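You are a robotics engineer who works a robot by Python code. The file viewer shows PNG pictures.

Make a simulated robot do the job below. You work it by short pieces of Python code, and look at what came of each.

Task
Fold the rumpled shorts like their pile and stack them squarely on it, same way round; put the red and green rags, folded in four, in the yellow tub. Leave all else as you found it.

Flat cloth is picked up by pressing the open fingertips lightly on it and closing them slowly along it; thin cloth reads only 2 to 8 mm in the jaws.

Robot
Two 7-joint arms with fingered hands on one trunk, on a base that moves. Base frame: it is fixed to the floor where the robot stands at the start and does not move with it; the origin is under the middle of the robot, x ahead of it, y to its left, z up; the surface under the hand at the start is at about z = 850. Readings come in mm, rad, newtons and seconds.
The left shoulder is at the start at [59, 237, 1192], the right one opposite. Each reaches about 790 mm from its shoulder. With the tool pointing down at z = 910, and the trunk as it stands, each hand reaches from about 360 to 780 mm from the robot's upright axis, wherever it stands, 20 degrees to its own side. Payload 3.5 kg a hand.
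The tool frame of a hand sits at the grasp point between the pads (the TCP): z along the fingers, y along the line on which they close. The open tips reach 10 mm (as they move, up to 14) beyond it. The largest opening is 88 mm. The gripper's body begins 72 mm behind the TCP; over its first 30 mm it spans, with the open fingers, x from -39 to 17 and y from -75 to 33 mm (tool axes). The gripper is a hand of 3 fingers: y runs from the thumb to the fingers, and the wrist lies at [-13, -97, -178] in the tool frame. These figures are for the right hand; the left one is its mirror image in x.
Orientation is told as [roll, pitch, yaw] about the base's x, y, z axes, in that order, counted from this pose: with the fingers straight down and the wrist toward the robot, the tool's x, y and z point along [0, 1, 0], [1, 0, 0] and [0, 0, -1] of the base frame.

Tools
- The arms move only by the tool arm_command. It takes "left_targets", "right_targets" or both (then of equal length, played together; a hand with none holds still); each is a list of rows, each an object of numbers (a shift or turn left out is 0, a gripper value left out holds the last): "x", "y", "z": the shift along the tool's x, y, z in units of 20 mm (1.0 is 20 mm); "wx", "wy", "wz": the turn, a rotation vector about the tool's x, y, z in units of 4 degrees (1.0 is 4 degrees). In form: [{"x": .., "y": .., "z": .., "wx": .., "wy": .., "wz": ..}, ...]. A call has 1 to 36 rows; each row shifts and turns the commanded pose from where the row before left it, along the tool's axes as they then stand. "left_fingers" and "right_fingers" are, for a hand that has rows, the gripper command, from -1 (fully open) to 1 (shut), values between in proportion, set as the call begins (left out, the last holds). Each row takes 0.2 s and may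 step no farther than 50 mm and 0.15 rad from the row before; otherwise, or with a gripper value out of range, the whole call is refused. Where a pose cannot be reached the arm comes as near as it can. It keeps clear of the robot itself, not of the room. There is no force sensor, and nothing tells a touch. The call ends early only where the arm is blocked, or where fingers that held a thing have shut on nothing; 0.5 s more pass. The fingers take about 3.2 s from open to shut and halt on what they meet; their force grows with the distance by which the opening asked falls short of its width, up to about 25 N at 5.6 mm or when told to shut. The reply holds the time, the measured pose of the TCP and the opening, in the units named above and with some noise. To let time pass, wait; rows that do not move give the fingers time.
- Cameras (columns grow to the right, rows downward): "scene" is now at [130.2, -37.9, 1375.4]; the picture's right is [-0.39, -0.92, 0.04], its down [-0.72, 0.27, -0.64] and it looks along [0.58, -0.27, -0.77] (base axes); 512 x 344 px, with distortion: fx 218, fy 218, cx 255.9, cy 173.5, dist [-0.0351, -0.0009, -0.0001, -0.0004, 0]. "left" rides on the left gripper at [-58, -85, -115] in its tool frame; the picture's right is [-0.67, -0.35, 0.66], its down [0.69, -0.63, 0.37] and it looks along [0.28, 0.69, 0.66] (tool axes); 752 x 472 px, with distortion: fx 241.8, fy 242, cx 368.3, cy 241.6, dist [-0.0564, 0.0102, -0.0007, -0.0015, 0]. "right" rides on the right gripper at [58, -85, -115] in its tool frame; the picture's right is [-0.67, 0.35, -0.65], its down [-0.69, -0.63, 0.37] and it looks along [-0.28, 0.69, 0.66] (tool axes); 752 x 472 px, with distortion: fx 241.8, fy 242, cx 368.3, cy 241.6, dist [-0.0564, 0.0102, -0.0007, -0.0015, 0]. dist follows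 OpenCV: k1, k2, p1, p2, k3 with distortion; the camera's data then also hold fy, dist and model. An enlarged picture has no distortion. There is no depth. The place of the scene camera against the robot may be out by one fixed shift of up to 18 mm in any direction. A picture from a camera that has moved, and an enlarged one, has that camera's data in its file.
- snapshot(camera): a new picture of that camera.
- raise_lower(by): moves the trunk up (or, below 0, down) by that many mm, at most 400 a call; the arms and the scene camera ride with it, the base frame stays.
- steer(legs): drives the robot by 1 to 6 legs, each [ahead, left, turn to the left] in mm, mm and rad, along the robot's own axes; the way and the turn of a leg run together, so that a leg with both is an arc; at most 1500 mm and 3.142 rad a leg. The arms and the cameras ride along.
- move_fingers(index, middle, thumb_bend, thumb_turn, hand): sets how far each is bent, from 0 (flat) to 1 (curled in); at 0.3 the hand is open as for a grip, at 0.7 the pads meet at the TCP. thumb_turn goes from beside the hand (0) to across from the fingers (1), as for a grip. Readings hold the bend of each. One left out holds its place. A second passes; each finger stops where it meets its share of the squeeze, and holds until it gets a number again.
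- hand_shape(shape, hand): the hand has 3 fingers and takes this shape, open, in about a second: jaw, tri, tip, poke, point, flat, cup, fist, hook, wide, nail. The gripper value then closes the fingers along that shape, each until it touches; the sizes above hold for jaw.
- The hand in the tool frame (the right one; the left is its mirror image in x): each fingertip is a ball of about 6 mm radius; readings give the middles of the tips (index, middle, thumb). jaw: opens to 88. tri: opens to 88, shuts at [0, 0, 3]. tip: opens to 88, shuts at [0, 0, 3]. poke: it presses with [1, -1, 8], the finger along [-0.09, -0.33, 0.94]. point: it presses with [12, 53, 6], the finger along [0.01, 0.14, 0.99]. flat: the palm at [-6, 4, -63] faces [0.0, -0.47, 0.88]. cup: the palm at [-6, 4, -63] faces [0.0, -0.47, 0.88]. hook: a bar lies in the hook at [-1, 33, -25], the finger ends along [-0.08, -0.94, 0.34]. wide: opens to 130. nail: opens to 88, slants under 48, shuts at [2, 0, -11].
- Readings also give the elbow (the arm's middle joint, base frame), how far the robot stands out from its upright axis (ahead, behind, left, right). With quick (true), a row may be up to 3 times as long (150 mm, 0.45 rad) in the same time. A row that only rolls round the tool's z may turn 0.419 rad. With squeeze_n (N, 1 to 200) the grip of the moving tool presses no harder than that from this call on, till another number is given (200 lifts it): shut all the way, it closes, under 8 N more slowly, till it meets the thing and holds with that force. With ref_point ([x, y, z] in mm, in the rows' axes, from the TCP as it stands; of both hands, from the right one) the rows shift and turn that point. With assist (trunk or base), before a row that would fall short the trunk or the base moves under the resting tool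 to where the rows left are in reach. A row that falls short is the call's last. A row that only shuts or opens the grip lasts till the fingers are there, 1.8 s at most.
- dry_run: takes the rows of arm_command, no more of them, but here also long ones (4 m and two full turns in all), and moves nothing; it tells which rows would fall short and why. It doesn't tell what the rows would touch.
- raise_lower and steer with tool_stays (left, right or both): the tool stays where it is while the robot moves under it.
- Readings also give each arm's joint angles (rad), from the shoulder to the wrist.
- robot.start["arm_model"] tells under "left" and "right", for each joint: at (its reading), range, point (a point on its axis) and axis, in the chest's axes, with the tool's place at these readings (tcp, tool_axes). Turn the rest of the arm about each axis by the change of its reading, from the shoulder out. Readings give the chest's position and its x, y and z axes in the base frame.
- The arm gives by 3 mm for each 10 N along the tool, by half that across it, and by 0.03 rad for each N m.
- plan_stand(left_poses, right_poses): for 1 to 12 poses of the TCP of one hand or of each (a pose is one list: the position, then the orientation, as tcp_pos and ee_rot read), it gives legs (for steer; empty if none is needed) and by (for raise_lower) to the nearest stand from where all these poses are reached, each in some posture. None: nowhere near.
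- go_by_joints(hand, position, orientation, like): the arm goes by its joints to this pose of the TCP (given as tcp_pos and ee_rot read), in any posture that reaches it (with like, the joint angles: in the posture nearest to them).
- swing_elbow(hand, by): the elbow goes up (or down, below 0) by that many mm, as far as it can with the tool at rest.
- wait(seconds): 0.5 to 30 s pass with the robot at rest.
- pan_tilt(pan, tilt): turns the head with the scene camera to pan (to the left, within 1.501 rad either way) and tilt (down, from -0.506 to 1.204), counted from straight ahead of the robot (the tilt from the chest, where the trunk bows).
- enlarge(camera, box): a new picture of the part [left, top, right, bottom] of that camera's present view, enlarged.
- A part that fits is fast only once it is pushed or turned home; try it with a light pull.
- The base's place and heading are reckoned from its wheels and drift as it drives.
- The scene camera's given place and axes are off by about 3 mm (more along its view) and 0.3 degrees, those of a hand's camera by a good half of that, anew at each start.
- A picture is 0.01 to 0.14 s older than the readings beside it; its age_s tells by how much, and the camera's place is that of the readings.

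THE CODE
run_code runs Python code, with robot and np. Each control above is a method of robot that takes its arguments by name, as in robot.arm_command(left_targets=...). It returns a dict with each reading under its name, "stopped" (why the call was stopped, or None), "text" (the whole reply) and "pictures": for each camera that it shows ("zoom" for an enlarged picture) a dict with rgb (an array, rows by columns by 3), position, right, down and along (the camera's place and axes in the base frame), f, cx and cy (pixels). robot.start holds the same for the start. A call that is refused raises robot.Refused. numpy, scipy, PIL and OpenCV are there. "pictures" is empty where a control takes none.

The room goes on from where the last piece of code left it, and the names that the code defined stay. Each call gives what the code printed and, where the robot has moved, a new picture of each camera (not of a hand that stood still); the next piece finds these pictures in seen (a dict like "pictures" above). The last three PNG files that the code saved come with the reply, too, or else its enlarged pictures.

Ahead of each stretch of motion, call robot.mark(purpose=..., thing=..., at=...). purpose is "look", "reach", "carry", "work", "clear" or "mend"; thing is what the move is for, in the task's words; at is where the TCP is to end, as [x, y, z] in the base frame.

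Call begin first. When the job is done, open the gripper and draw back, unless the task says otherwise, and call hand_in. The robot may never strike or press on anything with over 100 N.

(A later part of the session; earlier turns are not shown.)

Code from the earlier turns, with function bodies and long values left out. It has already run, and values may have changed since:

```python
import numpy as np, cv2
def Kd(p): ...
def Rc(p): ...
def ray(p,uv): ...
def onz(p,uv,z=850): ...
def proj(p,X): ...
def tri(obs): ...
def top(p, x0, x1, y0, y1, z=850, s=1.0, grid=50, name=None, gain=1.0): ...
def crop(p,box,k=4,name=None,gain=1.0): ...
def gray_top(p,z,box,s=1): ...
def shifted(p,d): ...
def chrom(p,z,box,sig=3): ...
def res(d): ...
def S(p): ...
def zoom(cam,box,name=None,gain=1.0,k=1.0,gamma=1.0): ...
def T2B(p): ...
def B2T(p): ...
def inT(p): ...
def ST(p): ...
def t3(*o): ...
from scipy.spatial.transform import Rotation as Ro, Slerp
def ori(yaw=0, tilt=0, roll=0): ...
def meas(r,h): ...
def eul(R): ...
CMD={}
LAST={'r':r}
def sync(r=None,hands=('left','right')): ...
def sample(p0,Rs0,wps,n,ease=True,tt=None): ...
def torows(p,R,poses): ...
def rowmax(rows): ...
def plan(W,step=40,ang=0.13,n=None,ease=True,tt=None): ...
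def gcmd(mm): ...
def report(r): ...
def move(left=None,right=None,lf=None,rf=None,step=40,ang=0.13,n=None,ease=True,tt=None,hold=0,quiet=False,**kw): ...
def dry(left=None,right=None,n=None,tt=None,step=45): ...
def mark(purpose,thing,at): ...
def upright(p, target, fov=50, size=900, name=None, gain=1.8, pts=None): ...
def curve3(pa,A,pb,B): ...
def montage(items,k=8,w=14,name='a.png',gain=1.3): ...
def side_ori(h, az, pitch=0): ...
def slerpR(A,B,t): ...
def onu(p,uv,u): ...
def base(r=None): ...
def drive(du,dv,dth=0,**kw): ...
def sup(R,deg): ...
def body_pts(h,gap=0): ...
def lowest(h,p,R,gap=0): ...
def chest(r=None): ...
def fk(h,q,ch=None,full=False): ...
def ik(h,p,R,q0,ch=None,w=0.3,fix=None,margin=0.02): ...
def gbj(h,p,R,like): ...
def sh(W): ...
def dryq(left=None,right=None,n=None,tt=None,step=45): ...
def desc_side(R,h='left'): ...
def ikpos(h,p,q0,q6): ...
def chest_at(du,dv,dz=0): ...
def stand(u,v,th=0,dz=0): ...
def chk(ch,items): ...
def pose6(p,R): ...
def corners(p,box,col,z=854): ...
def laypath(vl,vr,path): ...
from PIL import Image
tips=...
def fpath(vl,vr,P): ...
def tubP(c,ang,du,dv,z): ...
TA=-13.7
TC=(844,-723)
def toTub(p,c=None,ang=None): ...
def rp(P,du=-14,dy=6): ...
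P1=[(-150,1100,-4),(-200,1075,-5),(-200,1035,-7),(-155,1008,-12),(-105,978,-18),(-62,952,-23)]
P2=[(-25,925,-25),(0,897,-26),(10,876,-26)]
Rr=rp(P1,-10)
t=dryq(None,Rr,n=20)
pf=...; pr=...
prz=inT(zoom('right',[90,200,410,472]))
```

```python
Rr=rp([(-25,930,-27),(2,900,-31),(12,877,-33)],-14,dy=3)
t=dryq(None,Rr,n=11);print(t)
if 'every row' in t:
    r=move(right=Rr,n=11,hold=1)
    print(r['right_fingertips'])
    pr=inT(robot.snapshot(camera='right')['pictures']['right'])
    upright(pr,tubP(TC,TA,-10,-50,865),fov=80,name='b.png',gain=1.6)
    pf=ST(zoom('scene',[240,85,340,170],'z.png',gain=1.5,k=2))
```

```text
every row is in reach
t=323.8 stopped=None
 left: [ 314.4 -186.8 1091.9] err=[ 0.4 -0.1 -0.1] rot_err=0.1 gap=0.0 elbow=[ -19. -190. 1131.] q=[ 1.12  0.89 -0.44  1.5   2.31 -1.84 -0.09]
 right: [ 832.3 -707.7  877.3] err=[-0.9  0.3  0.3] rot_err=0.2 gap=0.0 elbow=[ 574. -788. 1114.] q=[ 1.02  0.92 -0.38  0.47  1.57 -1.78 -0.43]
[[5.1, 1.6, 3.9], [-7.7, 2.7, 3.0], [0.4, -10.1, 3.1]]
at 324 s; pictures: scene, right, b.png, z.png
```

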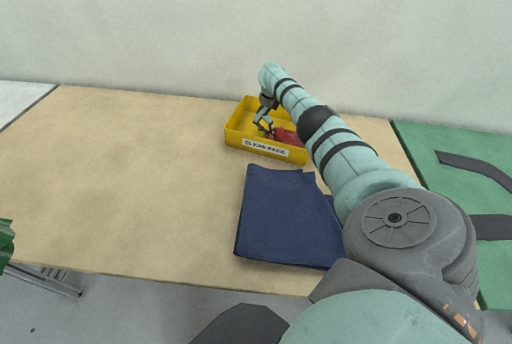

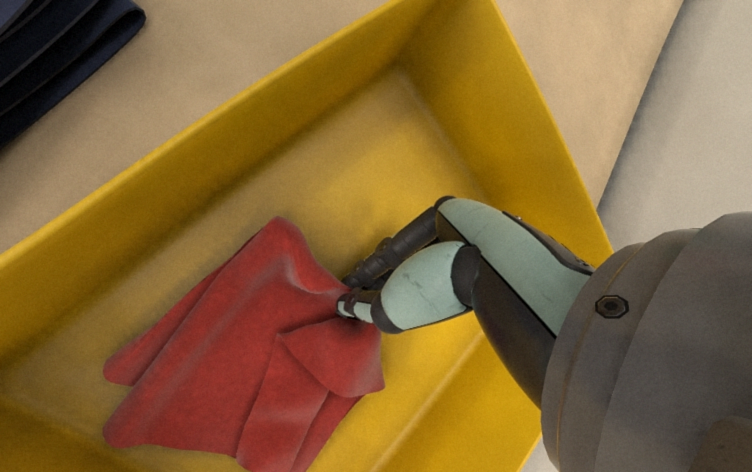

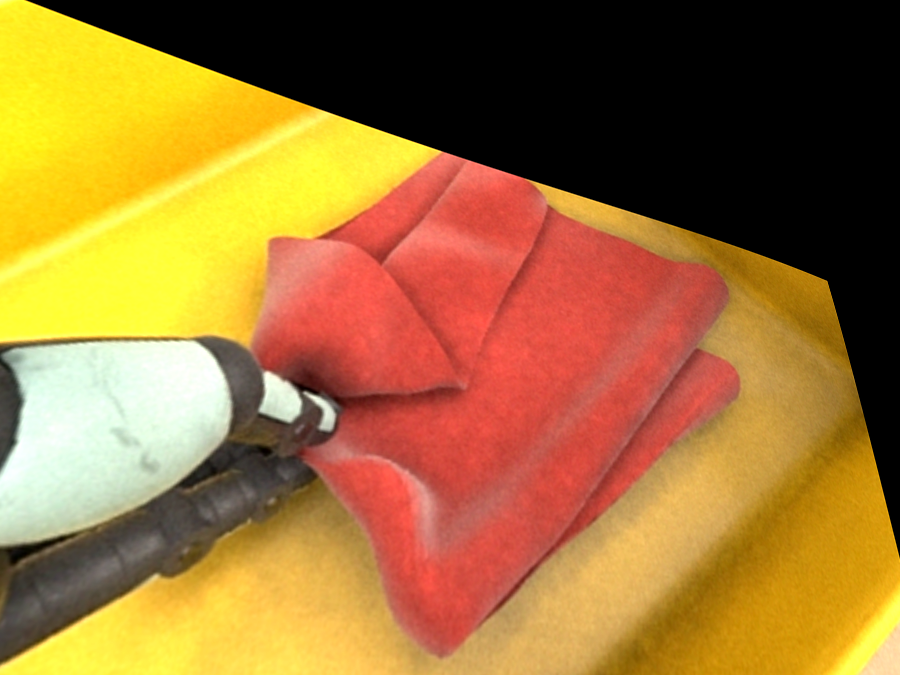

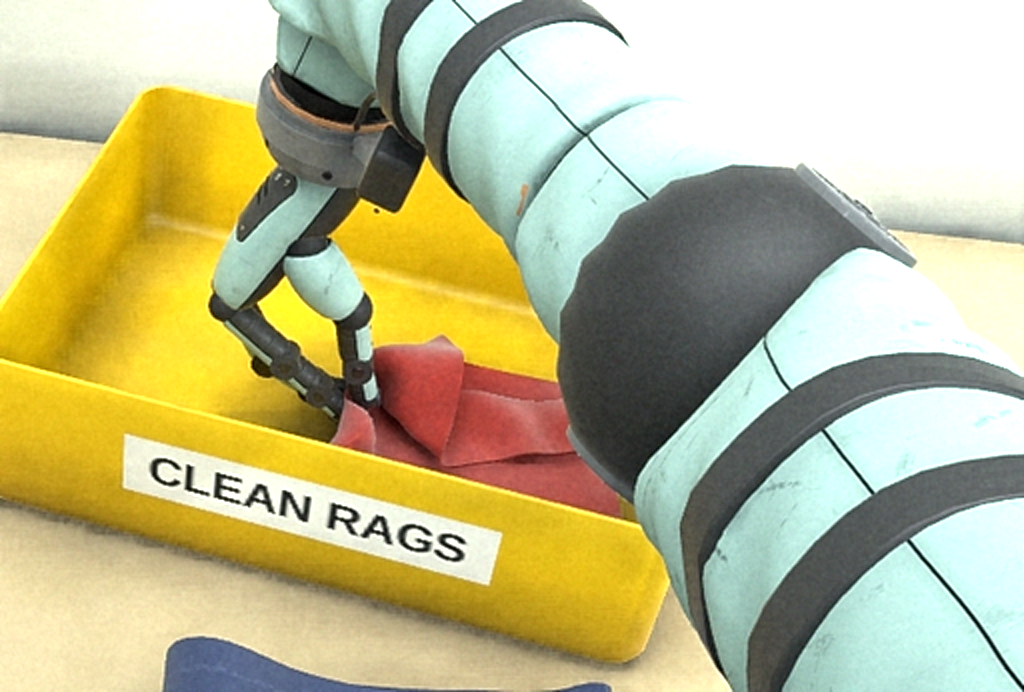

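```python
mark('clear','red rag',tubP(TC,TA,-20,10,925))
r=move(right=rp([(14,881,-28)],-14,dy=3),rf=22,n=2,hold=3,quiet=True)
r=move(right=rp([(22,895,-20),(10,928,-5)],-18,dy=0),n=7)
pr=inT(robot.snapshot(camera='right')['pictures']['right'])
upright(pr,tubP(TC,TA,-10,-50,865),fov=80,name='b.png',gain=1.6)
pf=ST(zoom('scene',[240,85,340,170],'z.png',gain=1.5,k=2))
```

```text
t=327.7 stopped=None
 left: [ 314.6 -186.8 1092. ] err=[ 0.5 -0.2  0. ] rot_err=0.0 gap=0.0 elbow=[ -18. -190. 1131.] q=[ 1.12  0.89 -0.44  1.5   2.31 -1.84 -0.09]
 right: [ 827.8 -708.9  928.4] err=[-1.1  0.1  0.4] rot_err=0.2 gap=21.6 elbow=[ 553. -902. 1087.] q=[ 0.61  1.1  -0.03  1.    1.89 -1.62 -0.38]
at 328 s; pictures: scene, right, b.png, z.png
```

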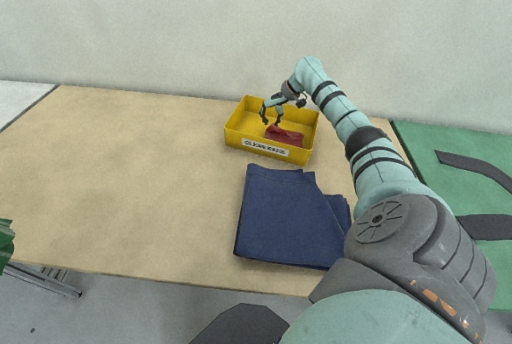

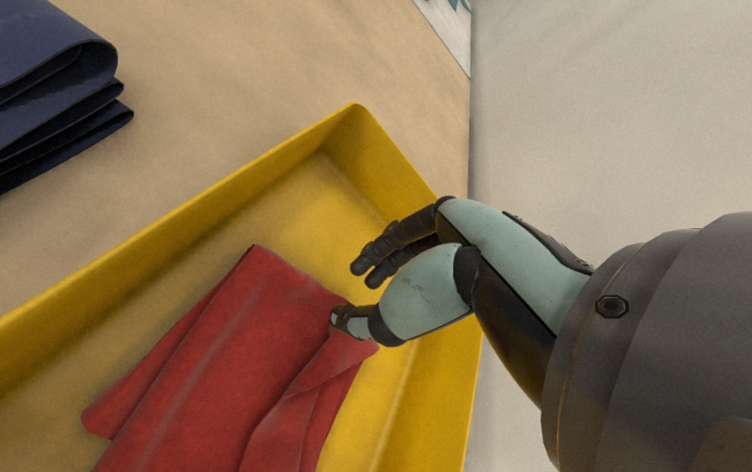

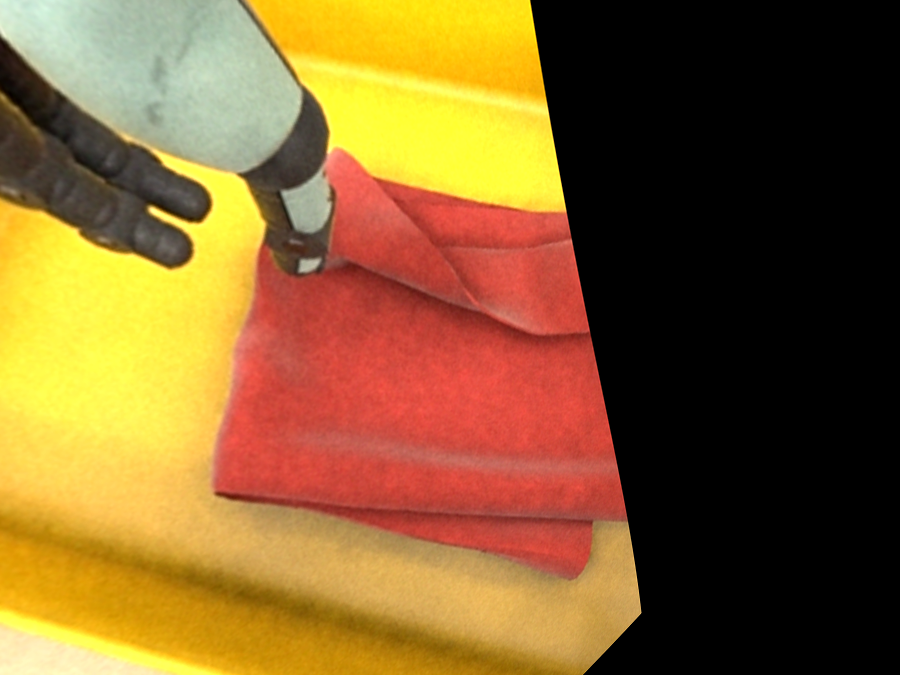

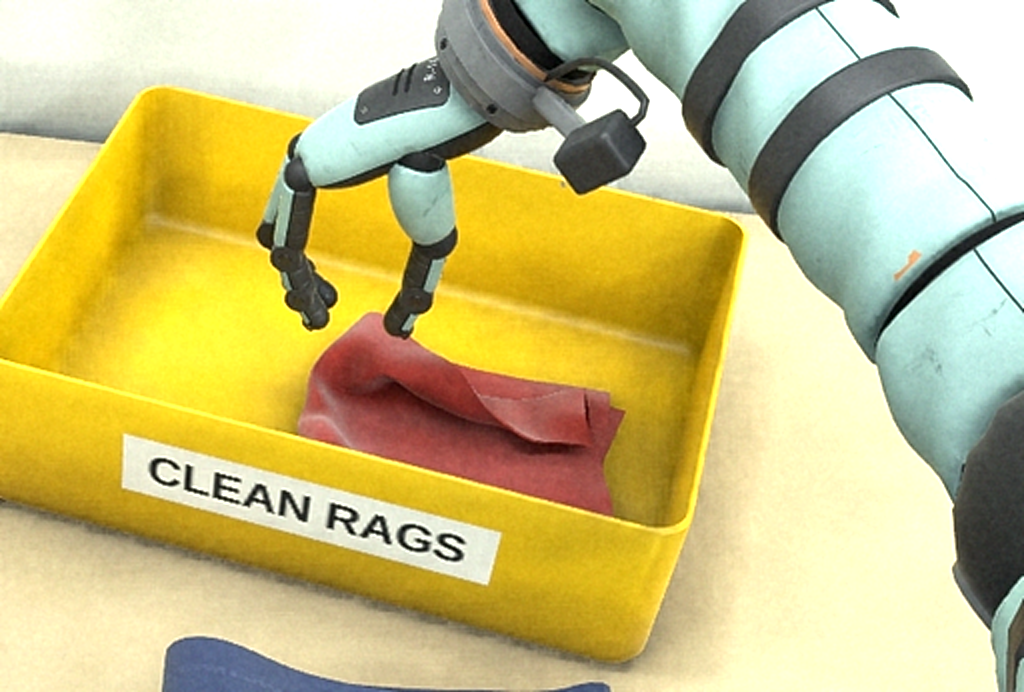

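```python
def tubframe(p):
    a=np.radians(TA);Rz=np.array([[np.cos(a),np.sin(a),0],[-np.sin(a),np.cos(a),0],[0,0,1]])
    q=dict(p);q['position']=Rz@(np.array(p['position'])-np.array([TC[0],TC[1],0]))
    for k in('right','down','along'): q[k]=Rz@np.array(p[k])
    return q
pz=tubframe(ST(zoom('scene',[260,112,310,155],'z.png',gain=1.7,k=2)))
prz=tubframe(inT(zoom('right',[160,280,400,472],'b.png',gain=1.9,k=1.5)))
a=top(pz,-110,110,-150,60,z=865,s=3,gain=1.6,grid=20);b=top(tubframe(pr),-110,110,-150,60,z=865,s=3,gain=1.7,grid=20)
Image.fromarray(np.hstack([a,b])).save('a.png')
print(pz['position'],prz['position'])
```

```text
[-641.1231648   -88.63025746 1391.3       ] [ -76.39271499  -65.20102221 1050.8       ]
at 328 s; pictures: z.png, b.png, a.png
```

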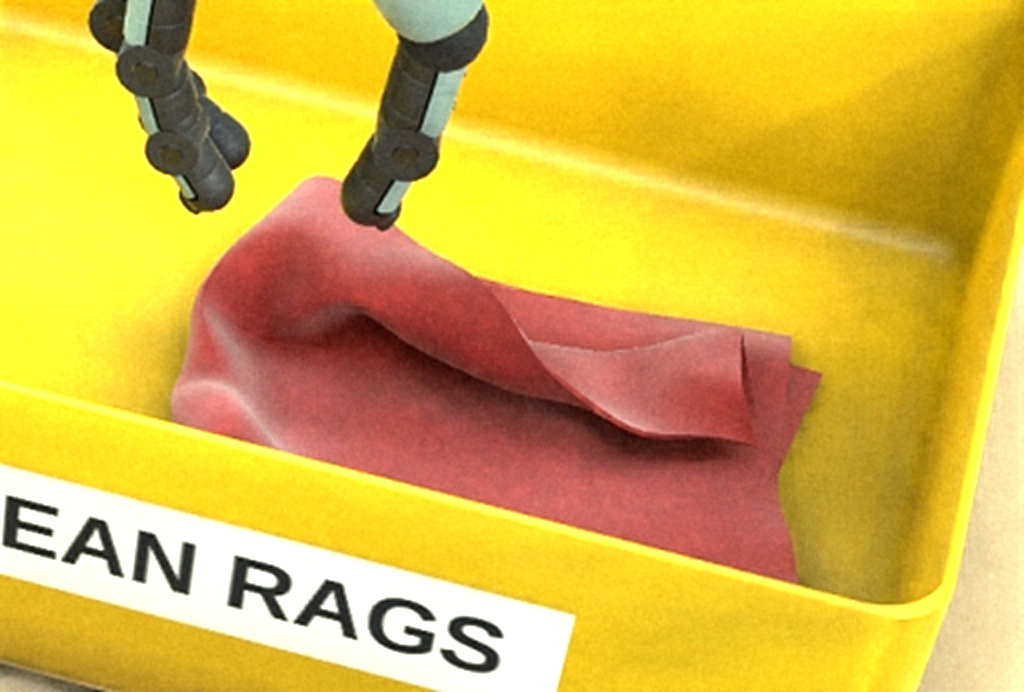

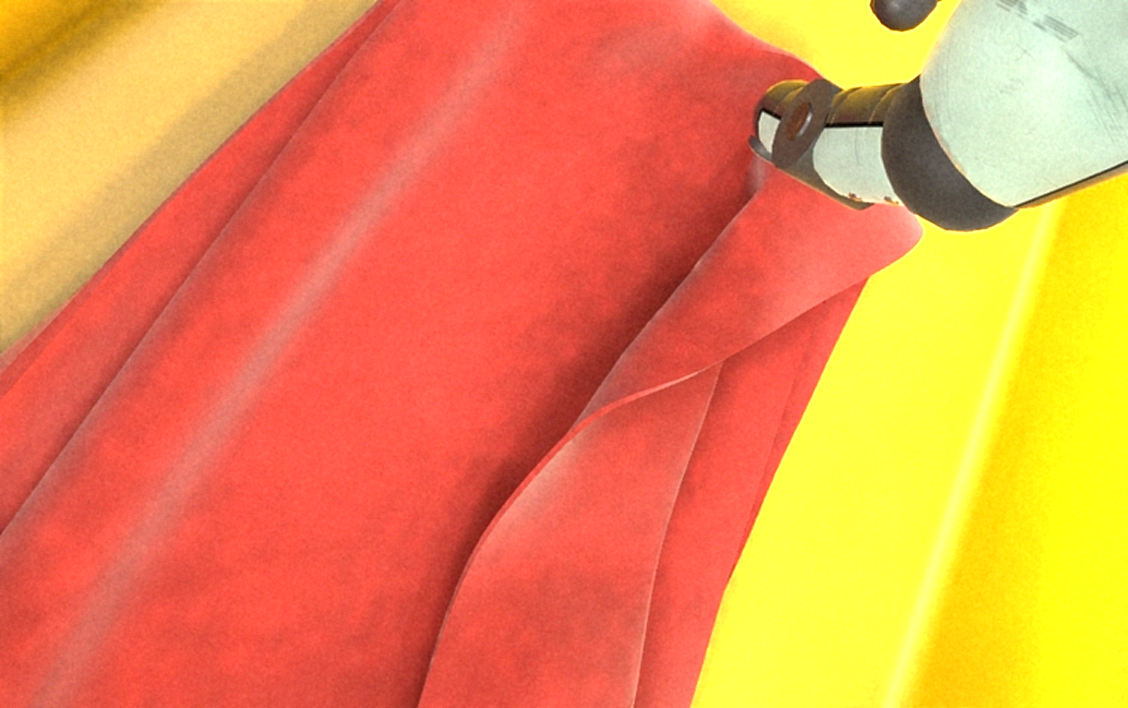

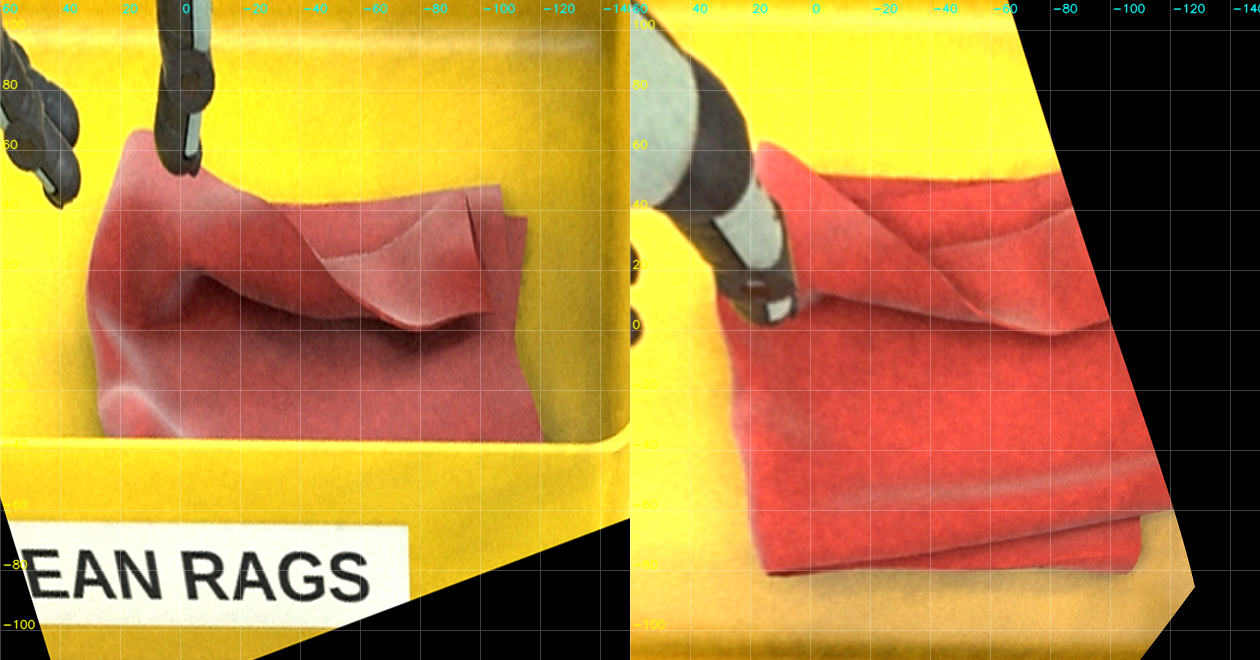

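```python
def epi(p1,px1,p2,zs): return [(z,onz(p1,[px1],z)[0].round(),proj(p2,onz(p1,[px1],z))[0].round()) for z in zs]
B=lambda x,y:(x/1.5,y/1.5)
Z=lambda x,y:(x/2,y/2)
for n,a_,b_ in [('cross',B(575,428),Z(583,403)),('corner',B(921,235),Z(322,178)),('hinge start',B(720,362),Z(530,341)),('tuck start',B(752,197),Z(358,310))]:
    print(n,t3((prz,a_),(pz,b_)))
# the earlier hand picture and this one give a second baseline
print('lower near tail corner',onz(tubframe(pr),[(84,420)],858).round())
print('inner floor line scene',onz(pz,[Z(950,255),Z(450,130)],856).round(),onz(pz,[Z(950,255),Z(450,130)],862).round())
print('inner floor line hand',onz(prz,[B(1045,230),B(890,700)],856).round(),onz(prz,[B(1045,230),B(890,700)],862).round())
print('far edge scene',[onz(pz,[Z(640,318)],z).round() for z in (856,860,864)]);print('far edge hand',[onz(prz,[B(745,545)],z).round() for z in (856,860,864)])
print('flap edge scene',[onz(pz,[Z(670,437)],z).round() for z in (864,868,872,876)]);print('flap edge hand',[onz(prz,[B(468,565)],z).round() for z in (864,868,872,876)])
print('thumb scene',onz(pz,[Z(372,205)],tips('right')[2][2]).round(),toTub(tips('right')[2]))
```

```text
cross (array([  3., -62., 867.]), array([2.1, 2.1]))
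corner (array([ 60.,  13., 870.]), array([0.3, 0.3]))
hinge start (array([ 24., -42., 866.]), array([5.5, 5.5]))
tuck start (array([  9.,  -8., 873.]), array([0.1, 0.1]))
lower near tail corner [[ -78. -109.  858.]]
inner floor line scene [[ 107. -140.  856.]
 [ 110.  -11.  856.]] [[  99. -140.  862.]
 [ 101.  -11.  862.]]
inner floor line hand [[116.  48. 856.]
 [111. -71. 856.]] [[110.  45. 862.]
 [105. -71. 862.]]
far edge scene [array([[ 53., -71., 856.]]), array([[ 48., -71., 860.]]), array([[ 43., -71., 864.]])]
far edge hand [array([[ 57., -61., 856.]]), array([[ 54., -61., 860.]]), array([[ 52., -61., 864.]])]
flap edge scene [array([[  3., -85., 864.]]), array([[ -2., -86., 868.]]), array([[ -7., -86., 872.]]), array([[-12., -86., 876.]])]
flap edge hand [array([[ -0., -84., 864.]]), array([[ -2., -83., 868.]]), array([[ -3., -83., 872.]]), array([[ -5., -83., 876.]])]
thumb scene [[-23. -11. 927.]] [-19.  -9. 927.]
at 328 s; pictures: none, as the robot has not moved
```

```python
def tori(yaw,tilt,rho):
    return (Ro.from_euler('z',TA,degrees=True)*Ro.from_euler('y',-rho,degrees=True)).as_matrix()@ori(yaw,tilt)
def tp(P,yaw=90): return [(tubP(TC,TA,du,dv,z),tori(yaw,t,rho)) for du,dv,z,t,rho in P]
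def clear(h,W,gap):
    for p,R in W:
        Bt=np.array([toTub(b) for b in body_pts(h,gap)@R.T+p]);low=Bt[Bt[:,2]<942]
        print(toTub(p),(low.min(0),low.max(0)) if len(low) else None)
A=[(-24,-45,900,0,3),(-19,-50,875,0,5)]
Sw=[(5,-50,874,0,9),(38,-50,873.5,0,15)]
Sw2=[(72,-50,872.5,0,22),(76,-50,900,0,22)]
print(dryq(None,tp(A+Sw+Sw2),n=24));clear('right',tp(A+Sw+Sw2),50)
```

```text
every row is in reach
[-24. -45. 900.] (array([-44., -83., 899.]), array([ -0.,  -7., 901.]))
[-19. -50. 875.] (array([ -43., -110.,  873.]), array([  5.,  10., 922.]))
[  5. -50. 874.] (array([ -22., -110.,  871.]), array([ 29.,  10., 922.]))
[ 38. -50. 874.] (array([   3., -125.,  868.]), array([ 61.,  10., 939.]))
[ 72. -50. 872.] (array([  29., -125.,  865.]), array([ 94.,  10., 933.]))
[ 76. -50. 900.] (array([  41., -110.,  893.]), array([ 98.,  10., 934.]))
at 328 s; pictures: scene
```

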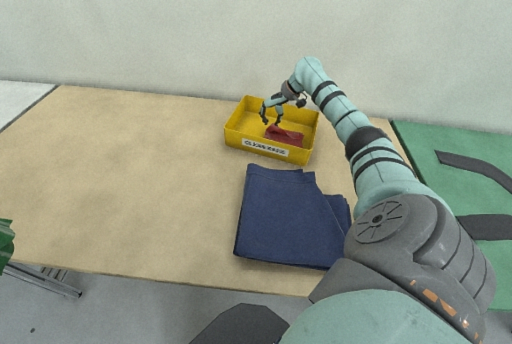

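```python
mark('mend','red rag',tubP(TC,TA,72,-50,872))
r=move(right=tp(A+Sw),rf=50,n=16,tt=[5,8,11,16])
pr=inT(robot.snapshot(camera='right')['pictures']['right'])
upright(pr,tubP(TC,TA,20,-50,865),fov=70,name='b.png',gain=1.6)
pz=tubframe(ST(zoom('scene',[255,105,320,160],'z.png',gain=1.7,k=2)))
```

```text
t=331.1 stopped=None
 left: [ 314.7 -186.8 1091.9] err=[ 0.6 -0.2 -0.1] rot_err=0.1 gap=0.0 elbow=[ -18. -190. 1131.] q=[ 1.12  0.89 -0.44  1.49  2.31 -1.84 -0.09]
 right: [ 868.6 -780.6  873.7] err=[-0.5 -0.   0.2] rot_err=0.3 gap=50.4 elbow=[ 529. -930. 1054.] q=[ 0.41  1.04  0.17  0.92  1.74 -1.31 -0.87]
at 331 s; pictures: scene, right, b.png, z.png
```

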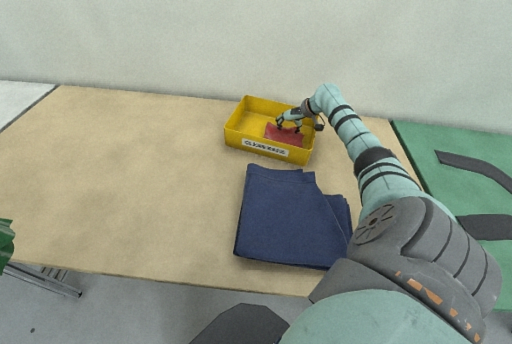

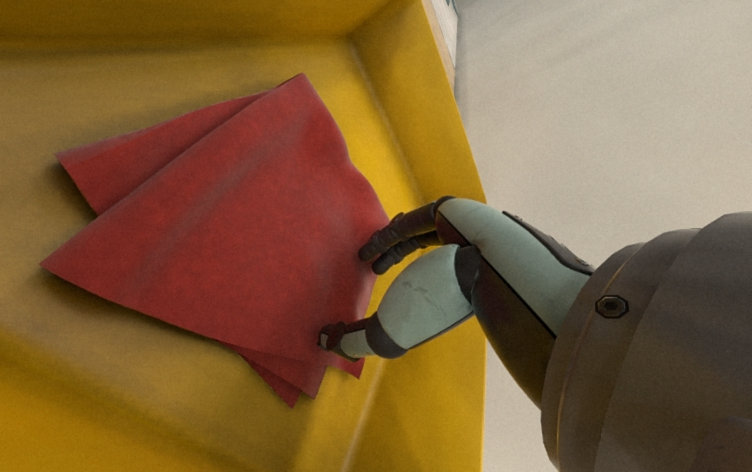

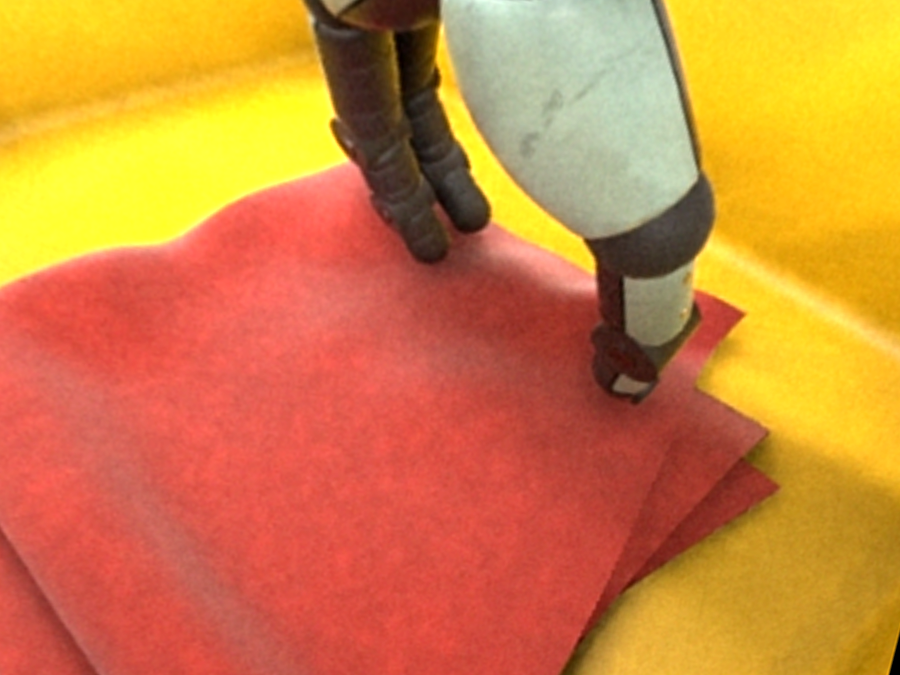

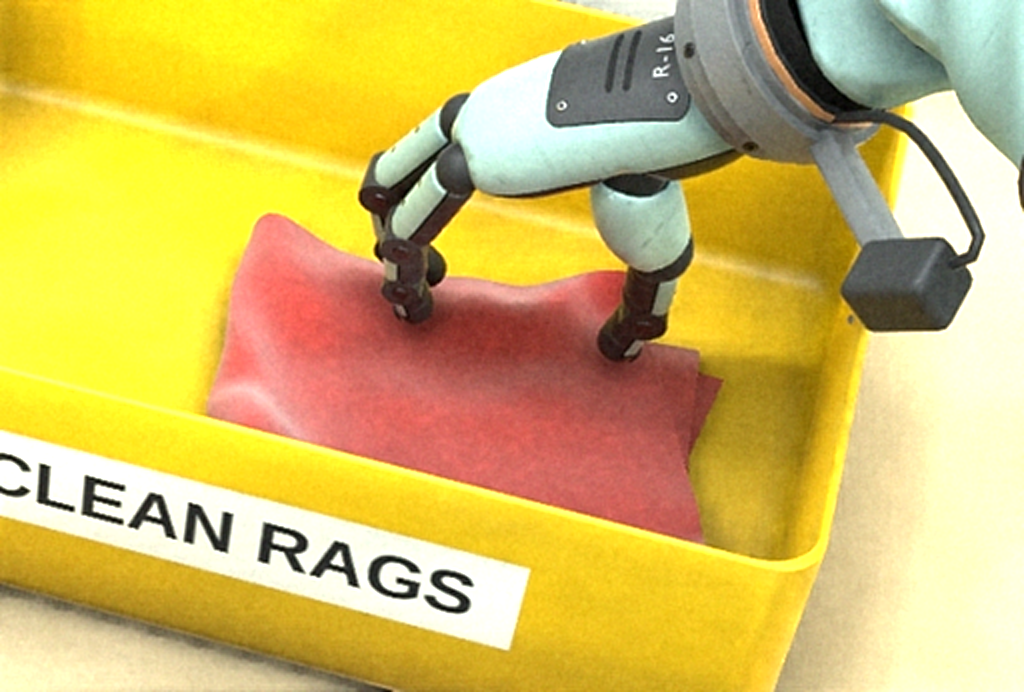

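```python
Rr=tp([(44,-50,900,0,15),(20,-45,975,0,10)])+[((700,-670,1035),ori(68,5)),((560,-570,1050),ori(60,8))]
t=dryq(None,Rr,n=16);print(t)
if 'every row' in t:
    mark('clear','red rag',(560,-570,1050))
    r=move(right=Rr,n=16)
    pz=tubframe(ST(zoom('scene',[215,85,335,175],'z.png',gain=1.5,k=2)))
    pl=inT(robot.snapshot(camera='left')['pictures']['left'])
    upright(pl,CMD['left'][0]-[0,0,60],fov=75,name='a.png',gain=1.7)
```

```text
every row is in reach
t=334.9 stopped=None
 left: [ 314.1 -186.6 1092. ] err=[0.1 0.  0. ] rot_err=0.1 gap=0.0 elbow=[ -18. -190. 1131.] q=[ 1.12  0.89 -0.44  1.49  2.31 -1.84 -0.09]
 right: [ 558.6 -570.5 1050.7] err=[-1.4 -0.5  0.7] rot_err=0.2 gap=50.4 elbow=[ 545. -958. 1140.] q=[ 0.48  1.37 -0.16  2.39  1.49 -1.49  1.21]
at 335 s; pictures: scene, right, z.png, a.png
```

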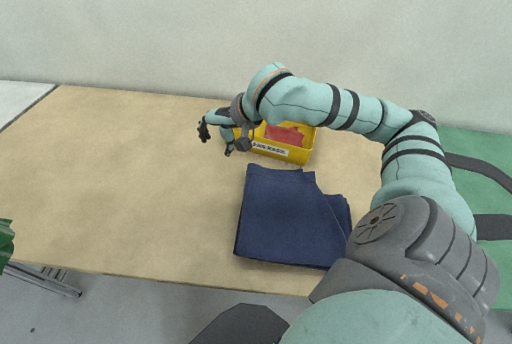

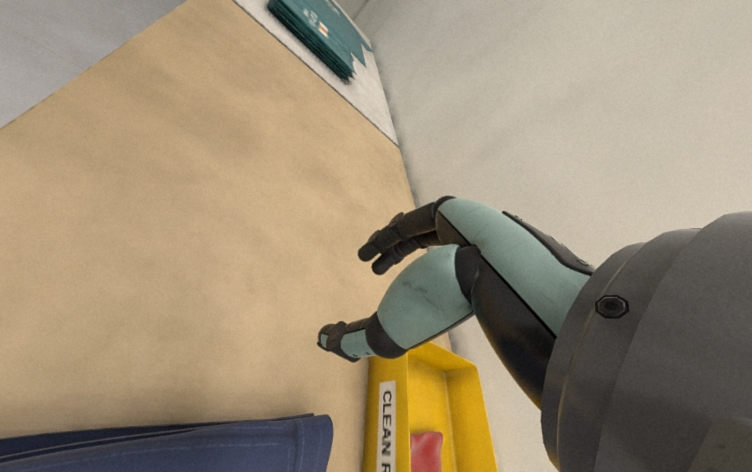

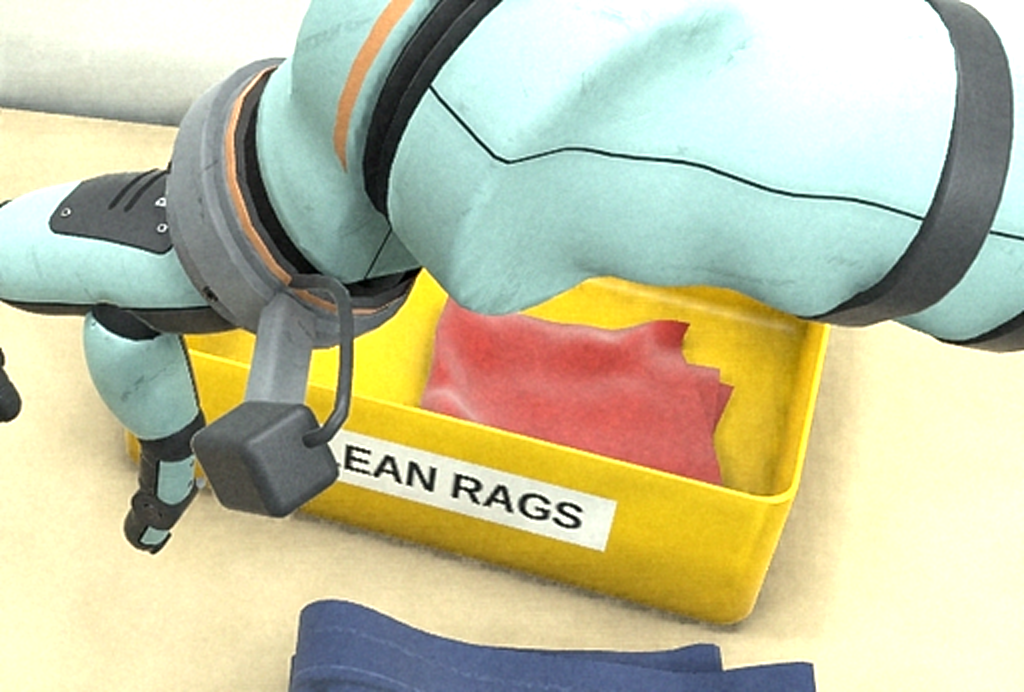

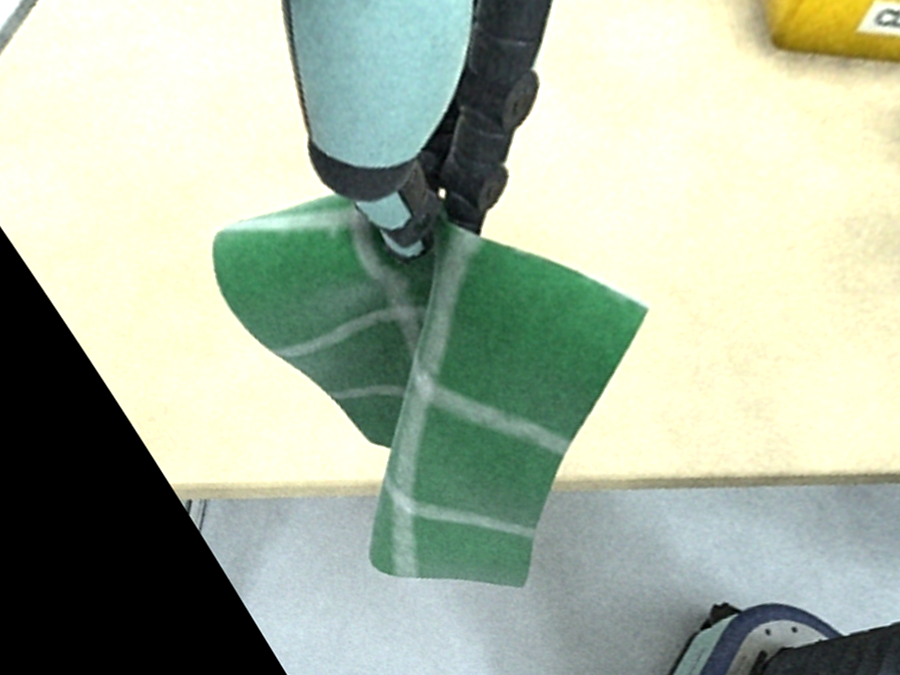

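```python
bb=base();th=np.radians(-56)-bb[2];k=(th/2)/np.sin(th/2)
mark('carry','green rag',(515,-990,1092))
r=drive((72-bb[0])*k,(-650-bb[1])*k,th)
r=robot.pan_tilt(pan=0.75,tilt=0.8);LAST['r']=r
pf=ST(r['pictures']['scene'])
Image.fromarray(pf['rgb']).resize((1024,688),Image.LANCZOS).save('s.png')
top(pf,650,1050,-950,-480,z=931,s=2,name='a.png')
```

```text
base [  71.677 -659.419   -0.967] stands out [570.0, 250.0, 490.0, 600.0]
t=339.5 stopped=None
 left: [ 518.8 -989.1 1092.3] err=[0. 0. 0.] rot_err=0.0 gap=0.0 elbow=[ 581. -663. 1131.] q=[ 1.12  0.89 -0.44  1.49  2.31 -1.84 -0.09]
 right: [   94.8 -1153.5  1050.5] err=[0. 0. 0.] rot_err=0.0 gap=50.4 elbow=[ -282. -1065.  1140.] q=[ 0.48  1.37 -0.16  2.39  1.49 -1.49  1.21]
Traceback (most recent call last):
  File "code146", line 5, in <module>
    pf=ST(r['pictures']['scene'])
          ~~~~~~~~~~~~~^^^^^^^^^
KeyError: 'scene'
at 342 s; pictures: scene, right, left
```

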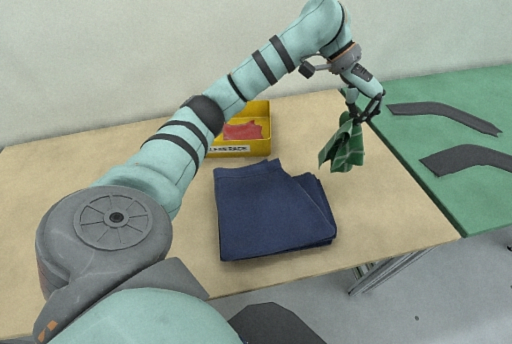

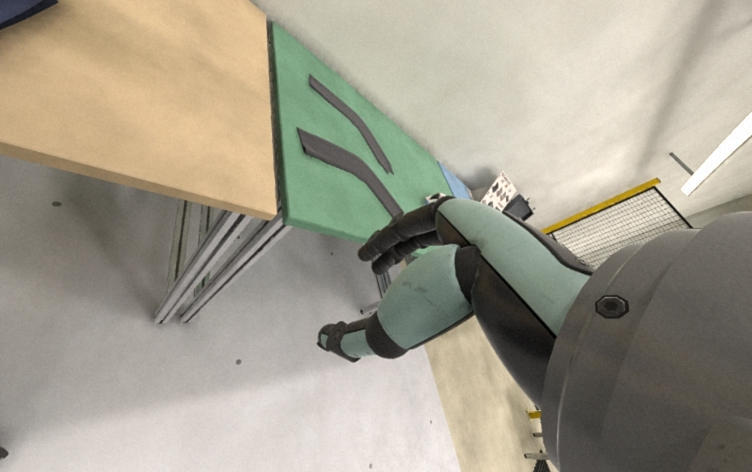

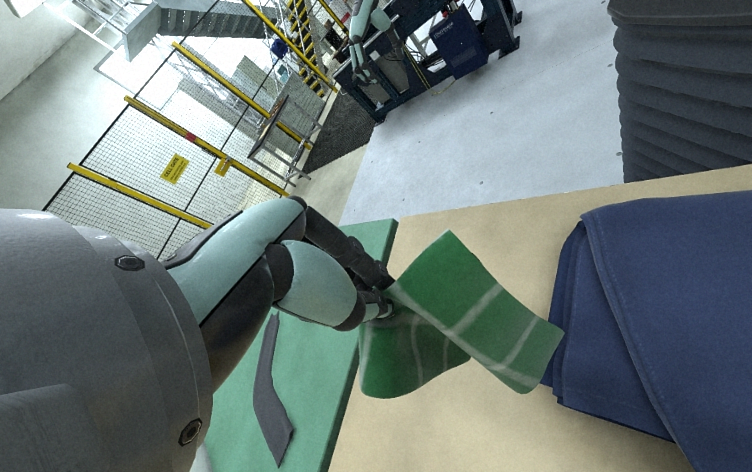

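```python
pf=ST(zoom('scene',[180,85,300,170]))
top(pf,650,1050,-950,-480,z=931,s=2,name='a.png',gain=1.2)
pg=ST(zoom('scene',[295,85,405,185]))
upright(pg,CMD['left'][0]-[0,0,60],fov=28,name='b.png',gain=1.5)
pk=ST(zoom('scene',[190,145,360,275],'c.png',gain=1.6,k=2))
```

```text
at 342 s; pictures: a.png, b.png, c.png
```

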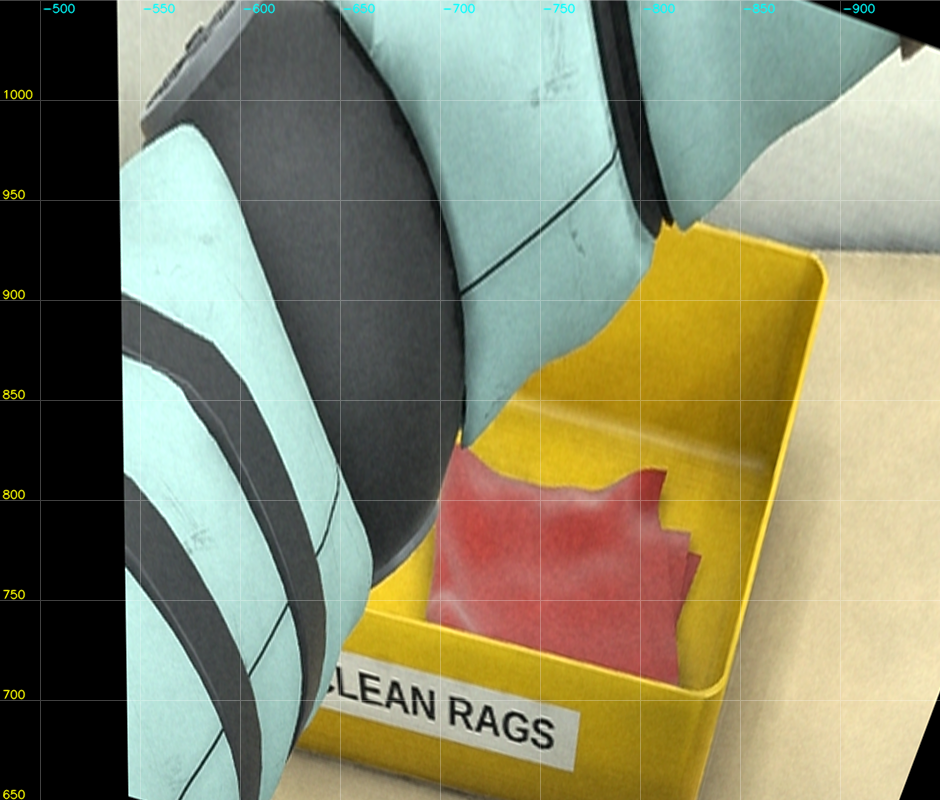

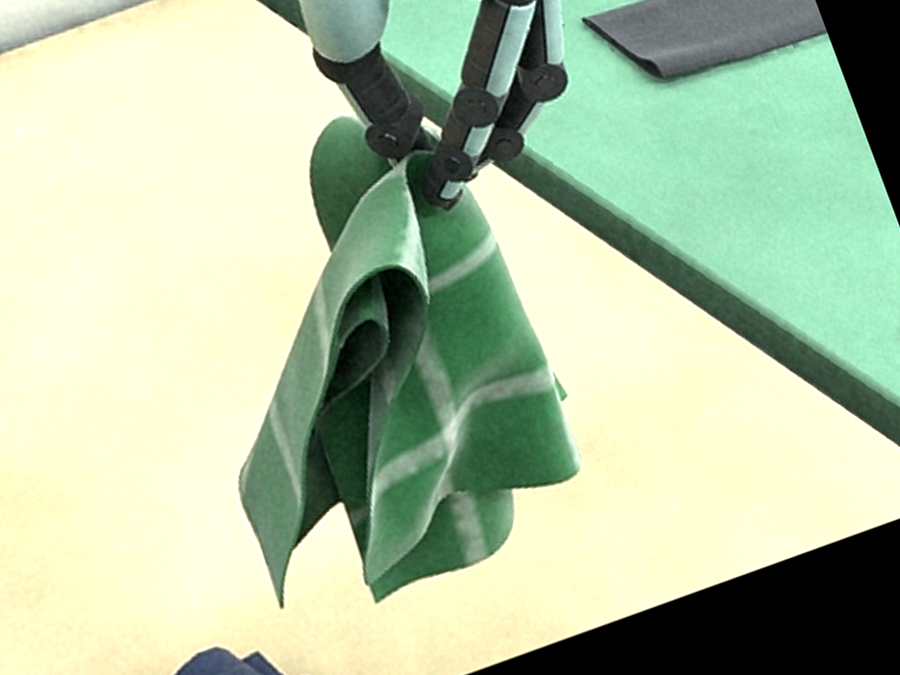

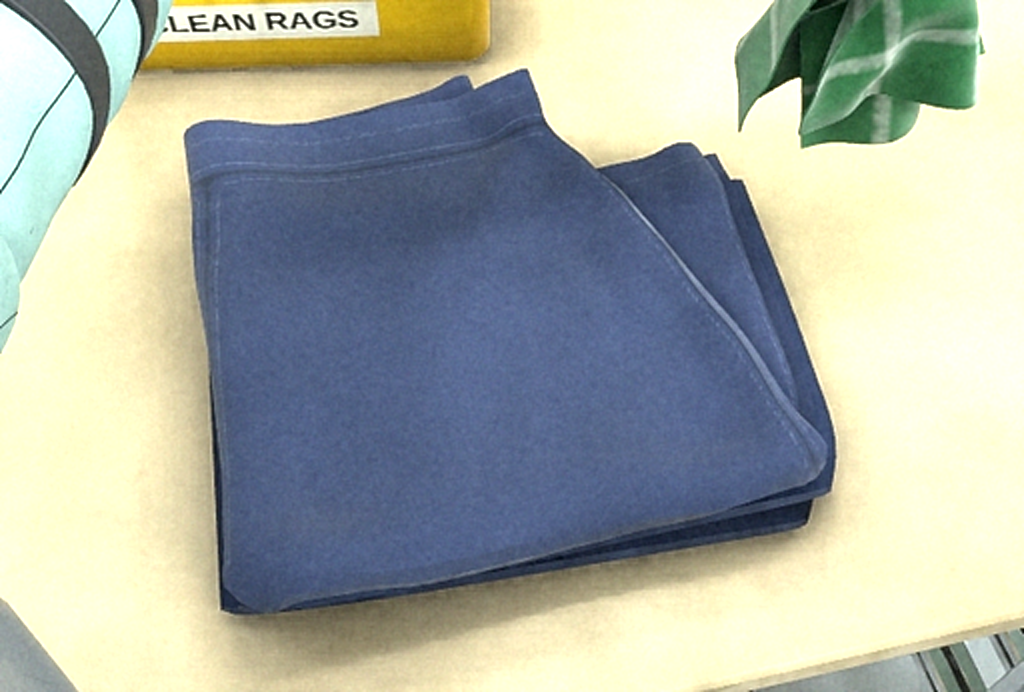

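```python
TC=(845,-722.5)
G0=[((660,-860,1108),ori(-122,-3))]
G1=[(-50,60,1108,-14,8),(-20,215,1088,-24,14),(-16,215,1035,-30,14)]
G2=[(-12,158,1005,-34,12),(-10,105,976,-35,10),(-8,62,952,-35,8)]
G3=[(-8,28,932,-34,8),(-8,3,905,-32,8),(-8,-6,886,-30,8)]
print(dryq(G0+tp(G1,-90),None,n=24))
print(dryq(G0+tp(G1+G2+G3,-90),None,n=36))
chk(chest(),[('left',np.round(p),R) for p,R in tp(G1+G2+G3,-90)])
clear('left',tp(G2+G3,-90),0)
```

```text
every row is in reach
every row is in reach
   left [ 811. -652. 1108.] [ 0.64  1.3   0.33  1.14  2.27 -2.49 -0.14] 0.0 elbow [ 592. -493. 1148.] wrist [ 809. -599. 1304.]
   left [ 876. -509. 1088.] [ 0.6   1.34  0.61  0.83  1.79 -2.45 -0.68] 0.0 elbow [ 588. -477. 1157.] wrist [ 844. -485. 1287.]
   left [ 880. -510. 1035.] [ 0.45  1.27  0.55  0.93  1.67 -2.24 -0.75] 0.0 elbow [ 580. -466. 1126.] wrist [ 843. -506. 1234.]
   left [ 871. -566. 1005.] [ 0.49  1.23  0.32  1.02  1.67 -2.16 -0.62] 0.0 elbow [ 582. -482. 1114.] wrist [ 838. -578. 1205.]
   left [ 860. -618.  976.] [ 0.57  1.19  0.13  1.03  1.66 -2.1  -0.54] 0.0 elbow [ 586. -505. 1107.] wrist [ 833. -635. 1176.]
   left [ 852. -660.  952.] [ 0.67  1.13 -0.    0.97  1.63 -2.05 -0.51] 0.0 elbow [ 589. -534. 1101.] wrist [ 832. -678. 1153.]
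   left [ 844. -693.  932.] [ 0.71  1.08 -0.07  0.96  1.59 -1.98 -0.49] 0.0 elbow [ 587. -551. 1093.] wrist [ 824. -708. 1133.]
   left [ 838. -718.  905.] [ 0.73  1.02 -0.11  0.92  1.55 -1.88 -0.53] 0.0 elbow [ 584. -564. 1083.] wrist [ 820. -726. 1107.]
   left [ 836. -726.  886.] [ 0.72  1.   -0.11  0.89  1.53 -1.81 -0.58] 0.0 elbow [ 581. -568. 1076.] wrist [ 820. -727. 1088.]
[ -12.  158. 1005.] None
[-10. 105. 976.] None
[ -8.  62. 952.] None
[ -8.  28. 932.] (array([-29.,  17., 922.]), array([ 17.,  39., 936.]))
[ -8.   3. 905.] (array([-31., -51., 895.]), array([ 17.,  14., 928.]))
[ -8.  -6. 886.] (array([-36., -71., 877.]), array([ 24.,   5., 939.]))
at 342 s; pictures: scene
```

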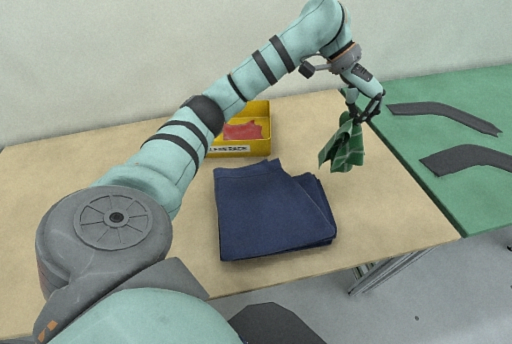

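```python
G1=[(-50,60,1110,-14,12),(-22,212,1090,-24,22),(-22,215,1045,-30,24)]
W=G0+tp(G1,-90)
t=dryq(W,None,n=22);print(t)
if 'every row' in t:
    mark('carry','green rag',tubP(TC,TA,-8,-6,886))
    r=move(left=W,n=22,hold=1)
    print(r['left_fingertips'])
    pl=inT(robot.snapshot(camera='left')['pictures']['left'])
    upright(pl,CMD['left'][0]-[0,0,60],fov=75,name='a.png',gain=1.7)
    pg=ST(robot.snapshot(camera='scene')['pictures']['scene']);c=proj(pg,(CMD['left'][0]-[0,0,60])[None])[0];print(c)
    pg=ST(zoom('scene',[int(c[0]-50),int(c[1]-45),int(c[0]+60),int(c[1]+45)],'b.png',gain=1.5,k=2))
```

```text
every row is in reach
t=346.9 stopped=None
 left: [ 875.7 -507.4 1043.6] err=[ 1.2  1.1 -1.4] rot_err=0.2 gap=0.0 elbow=[ 547. -387. 1167.] q=[-0.11  1.48  0.53  1.19  1.9  -1.68 -0.83]
 right: [   97.  -1153.   1050.7] err=[2.2 0.5 0.2] rot_err=0.2 gap=50.4 elbow=[ -281. -1066.  1139.] q=[ 0.49  1.37 -0.16  2.39  1.49 -1.49  1.21]
[[-5.4, -3.0, 1.6], [10.9, 1.5, 4.2], [6.3, -8.8, 1.8]]
[161.95892616 113.54163676]
at 348 s; pictures: scene, left, a.png, b.png
```

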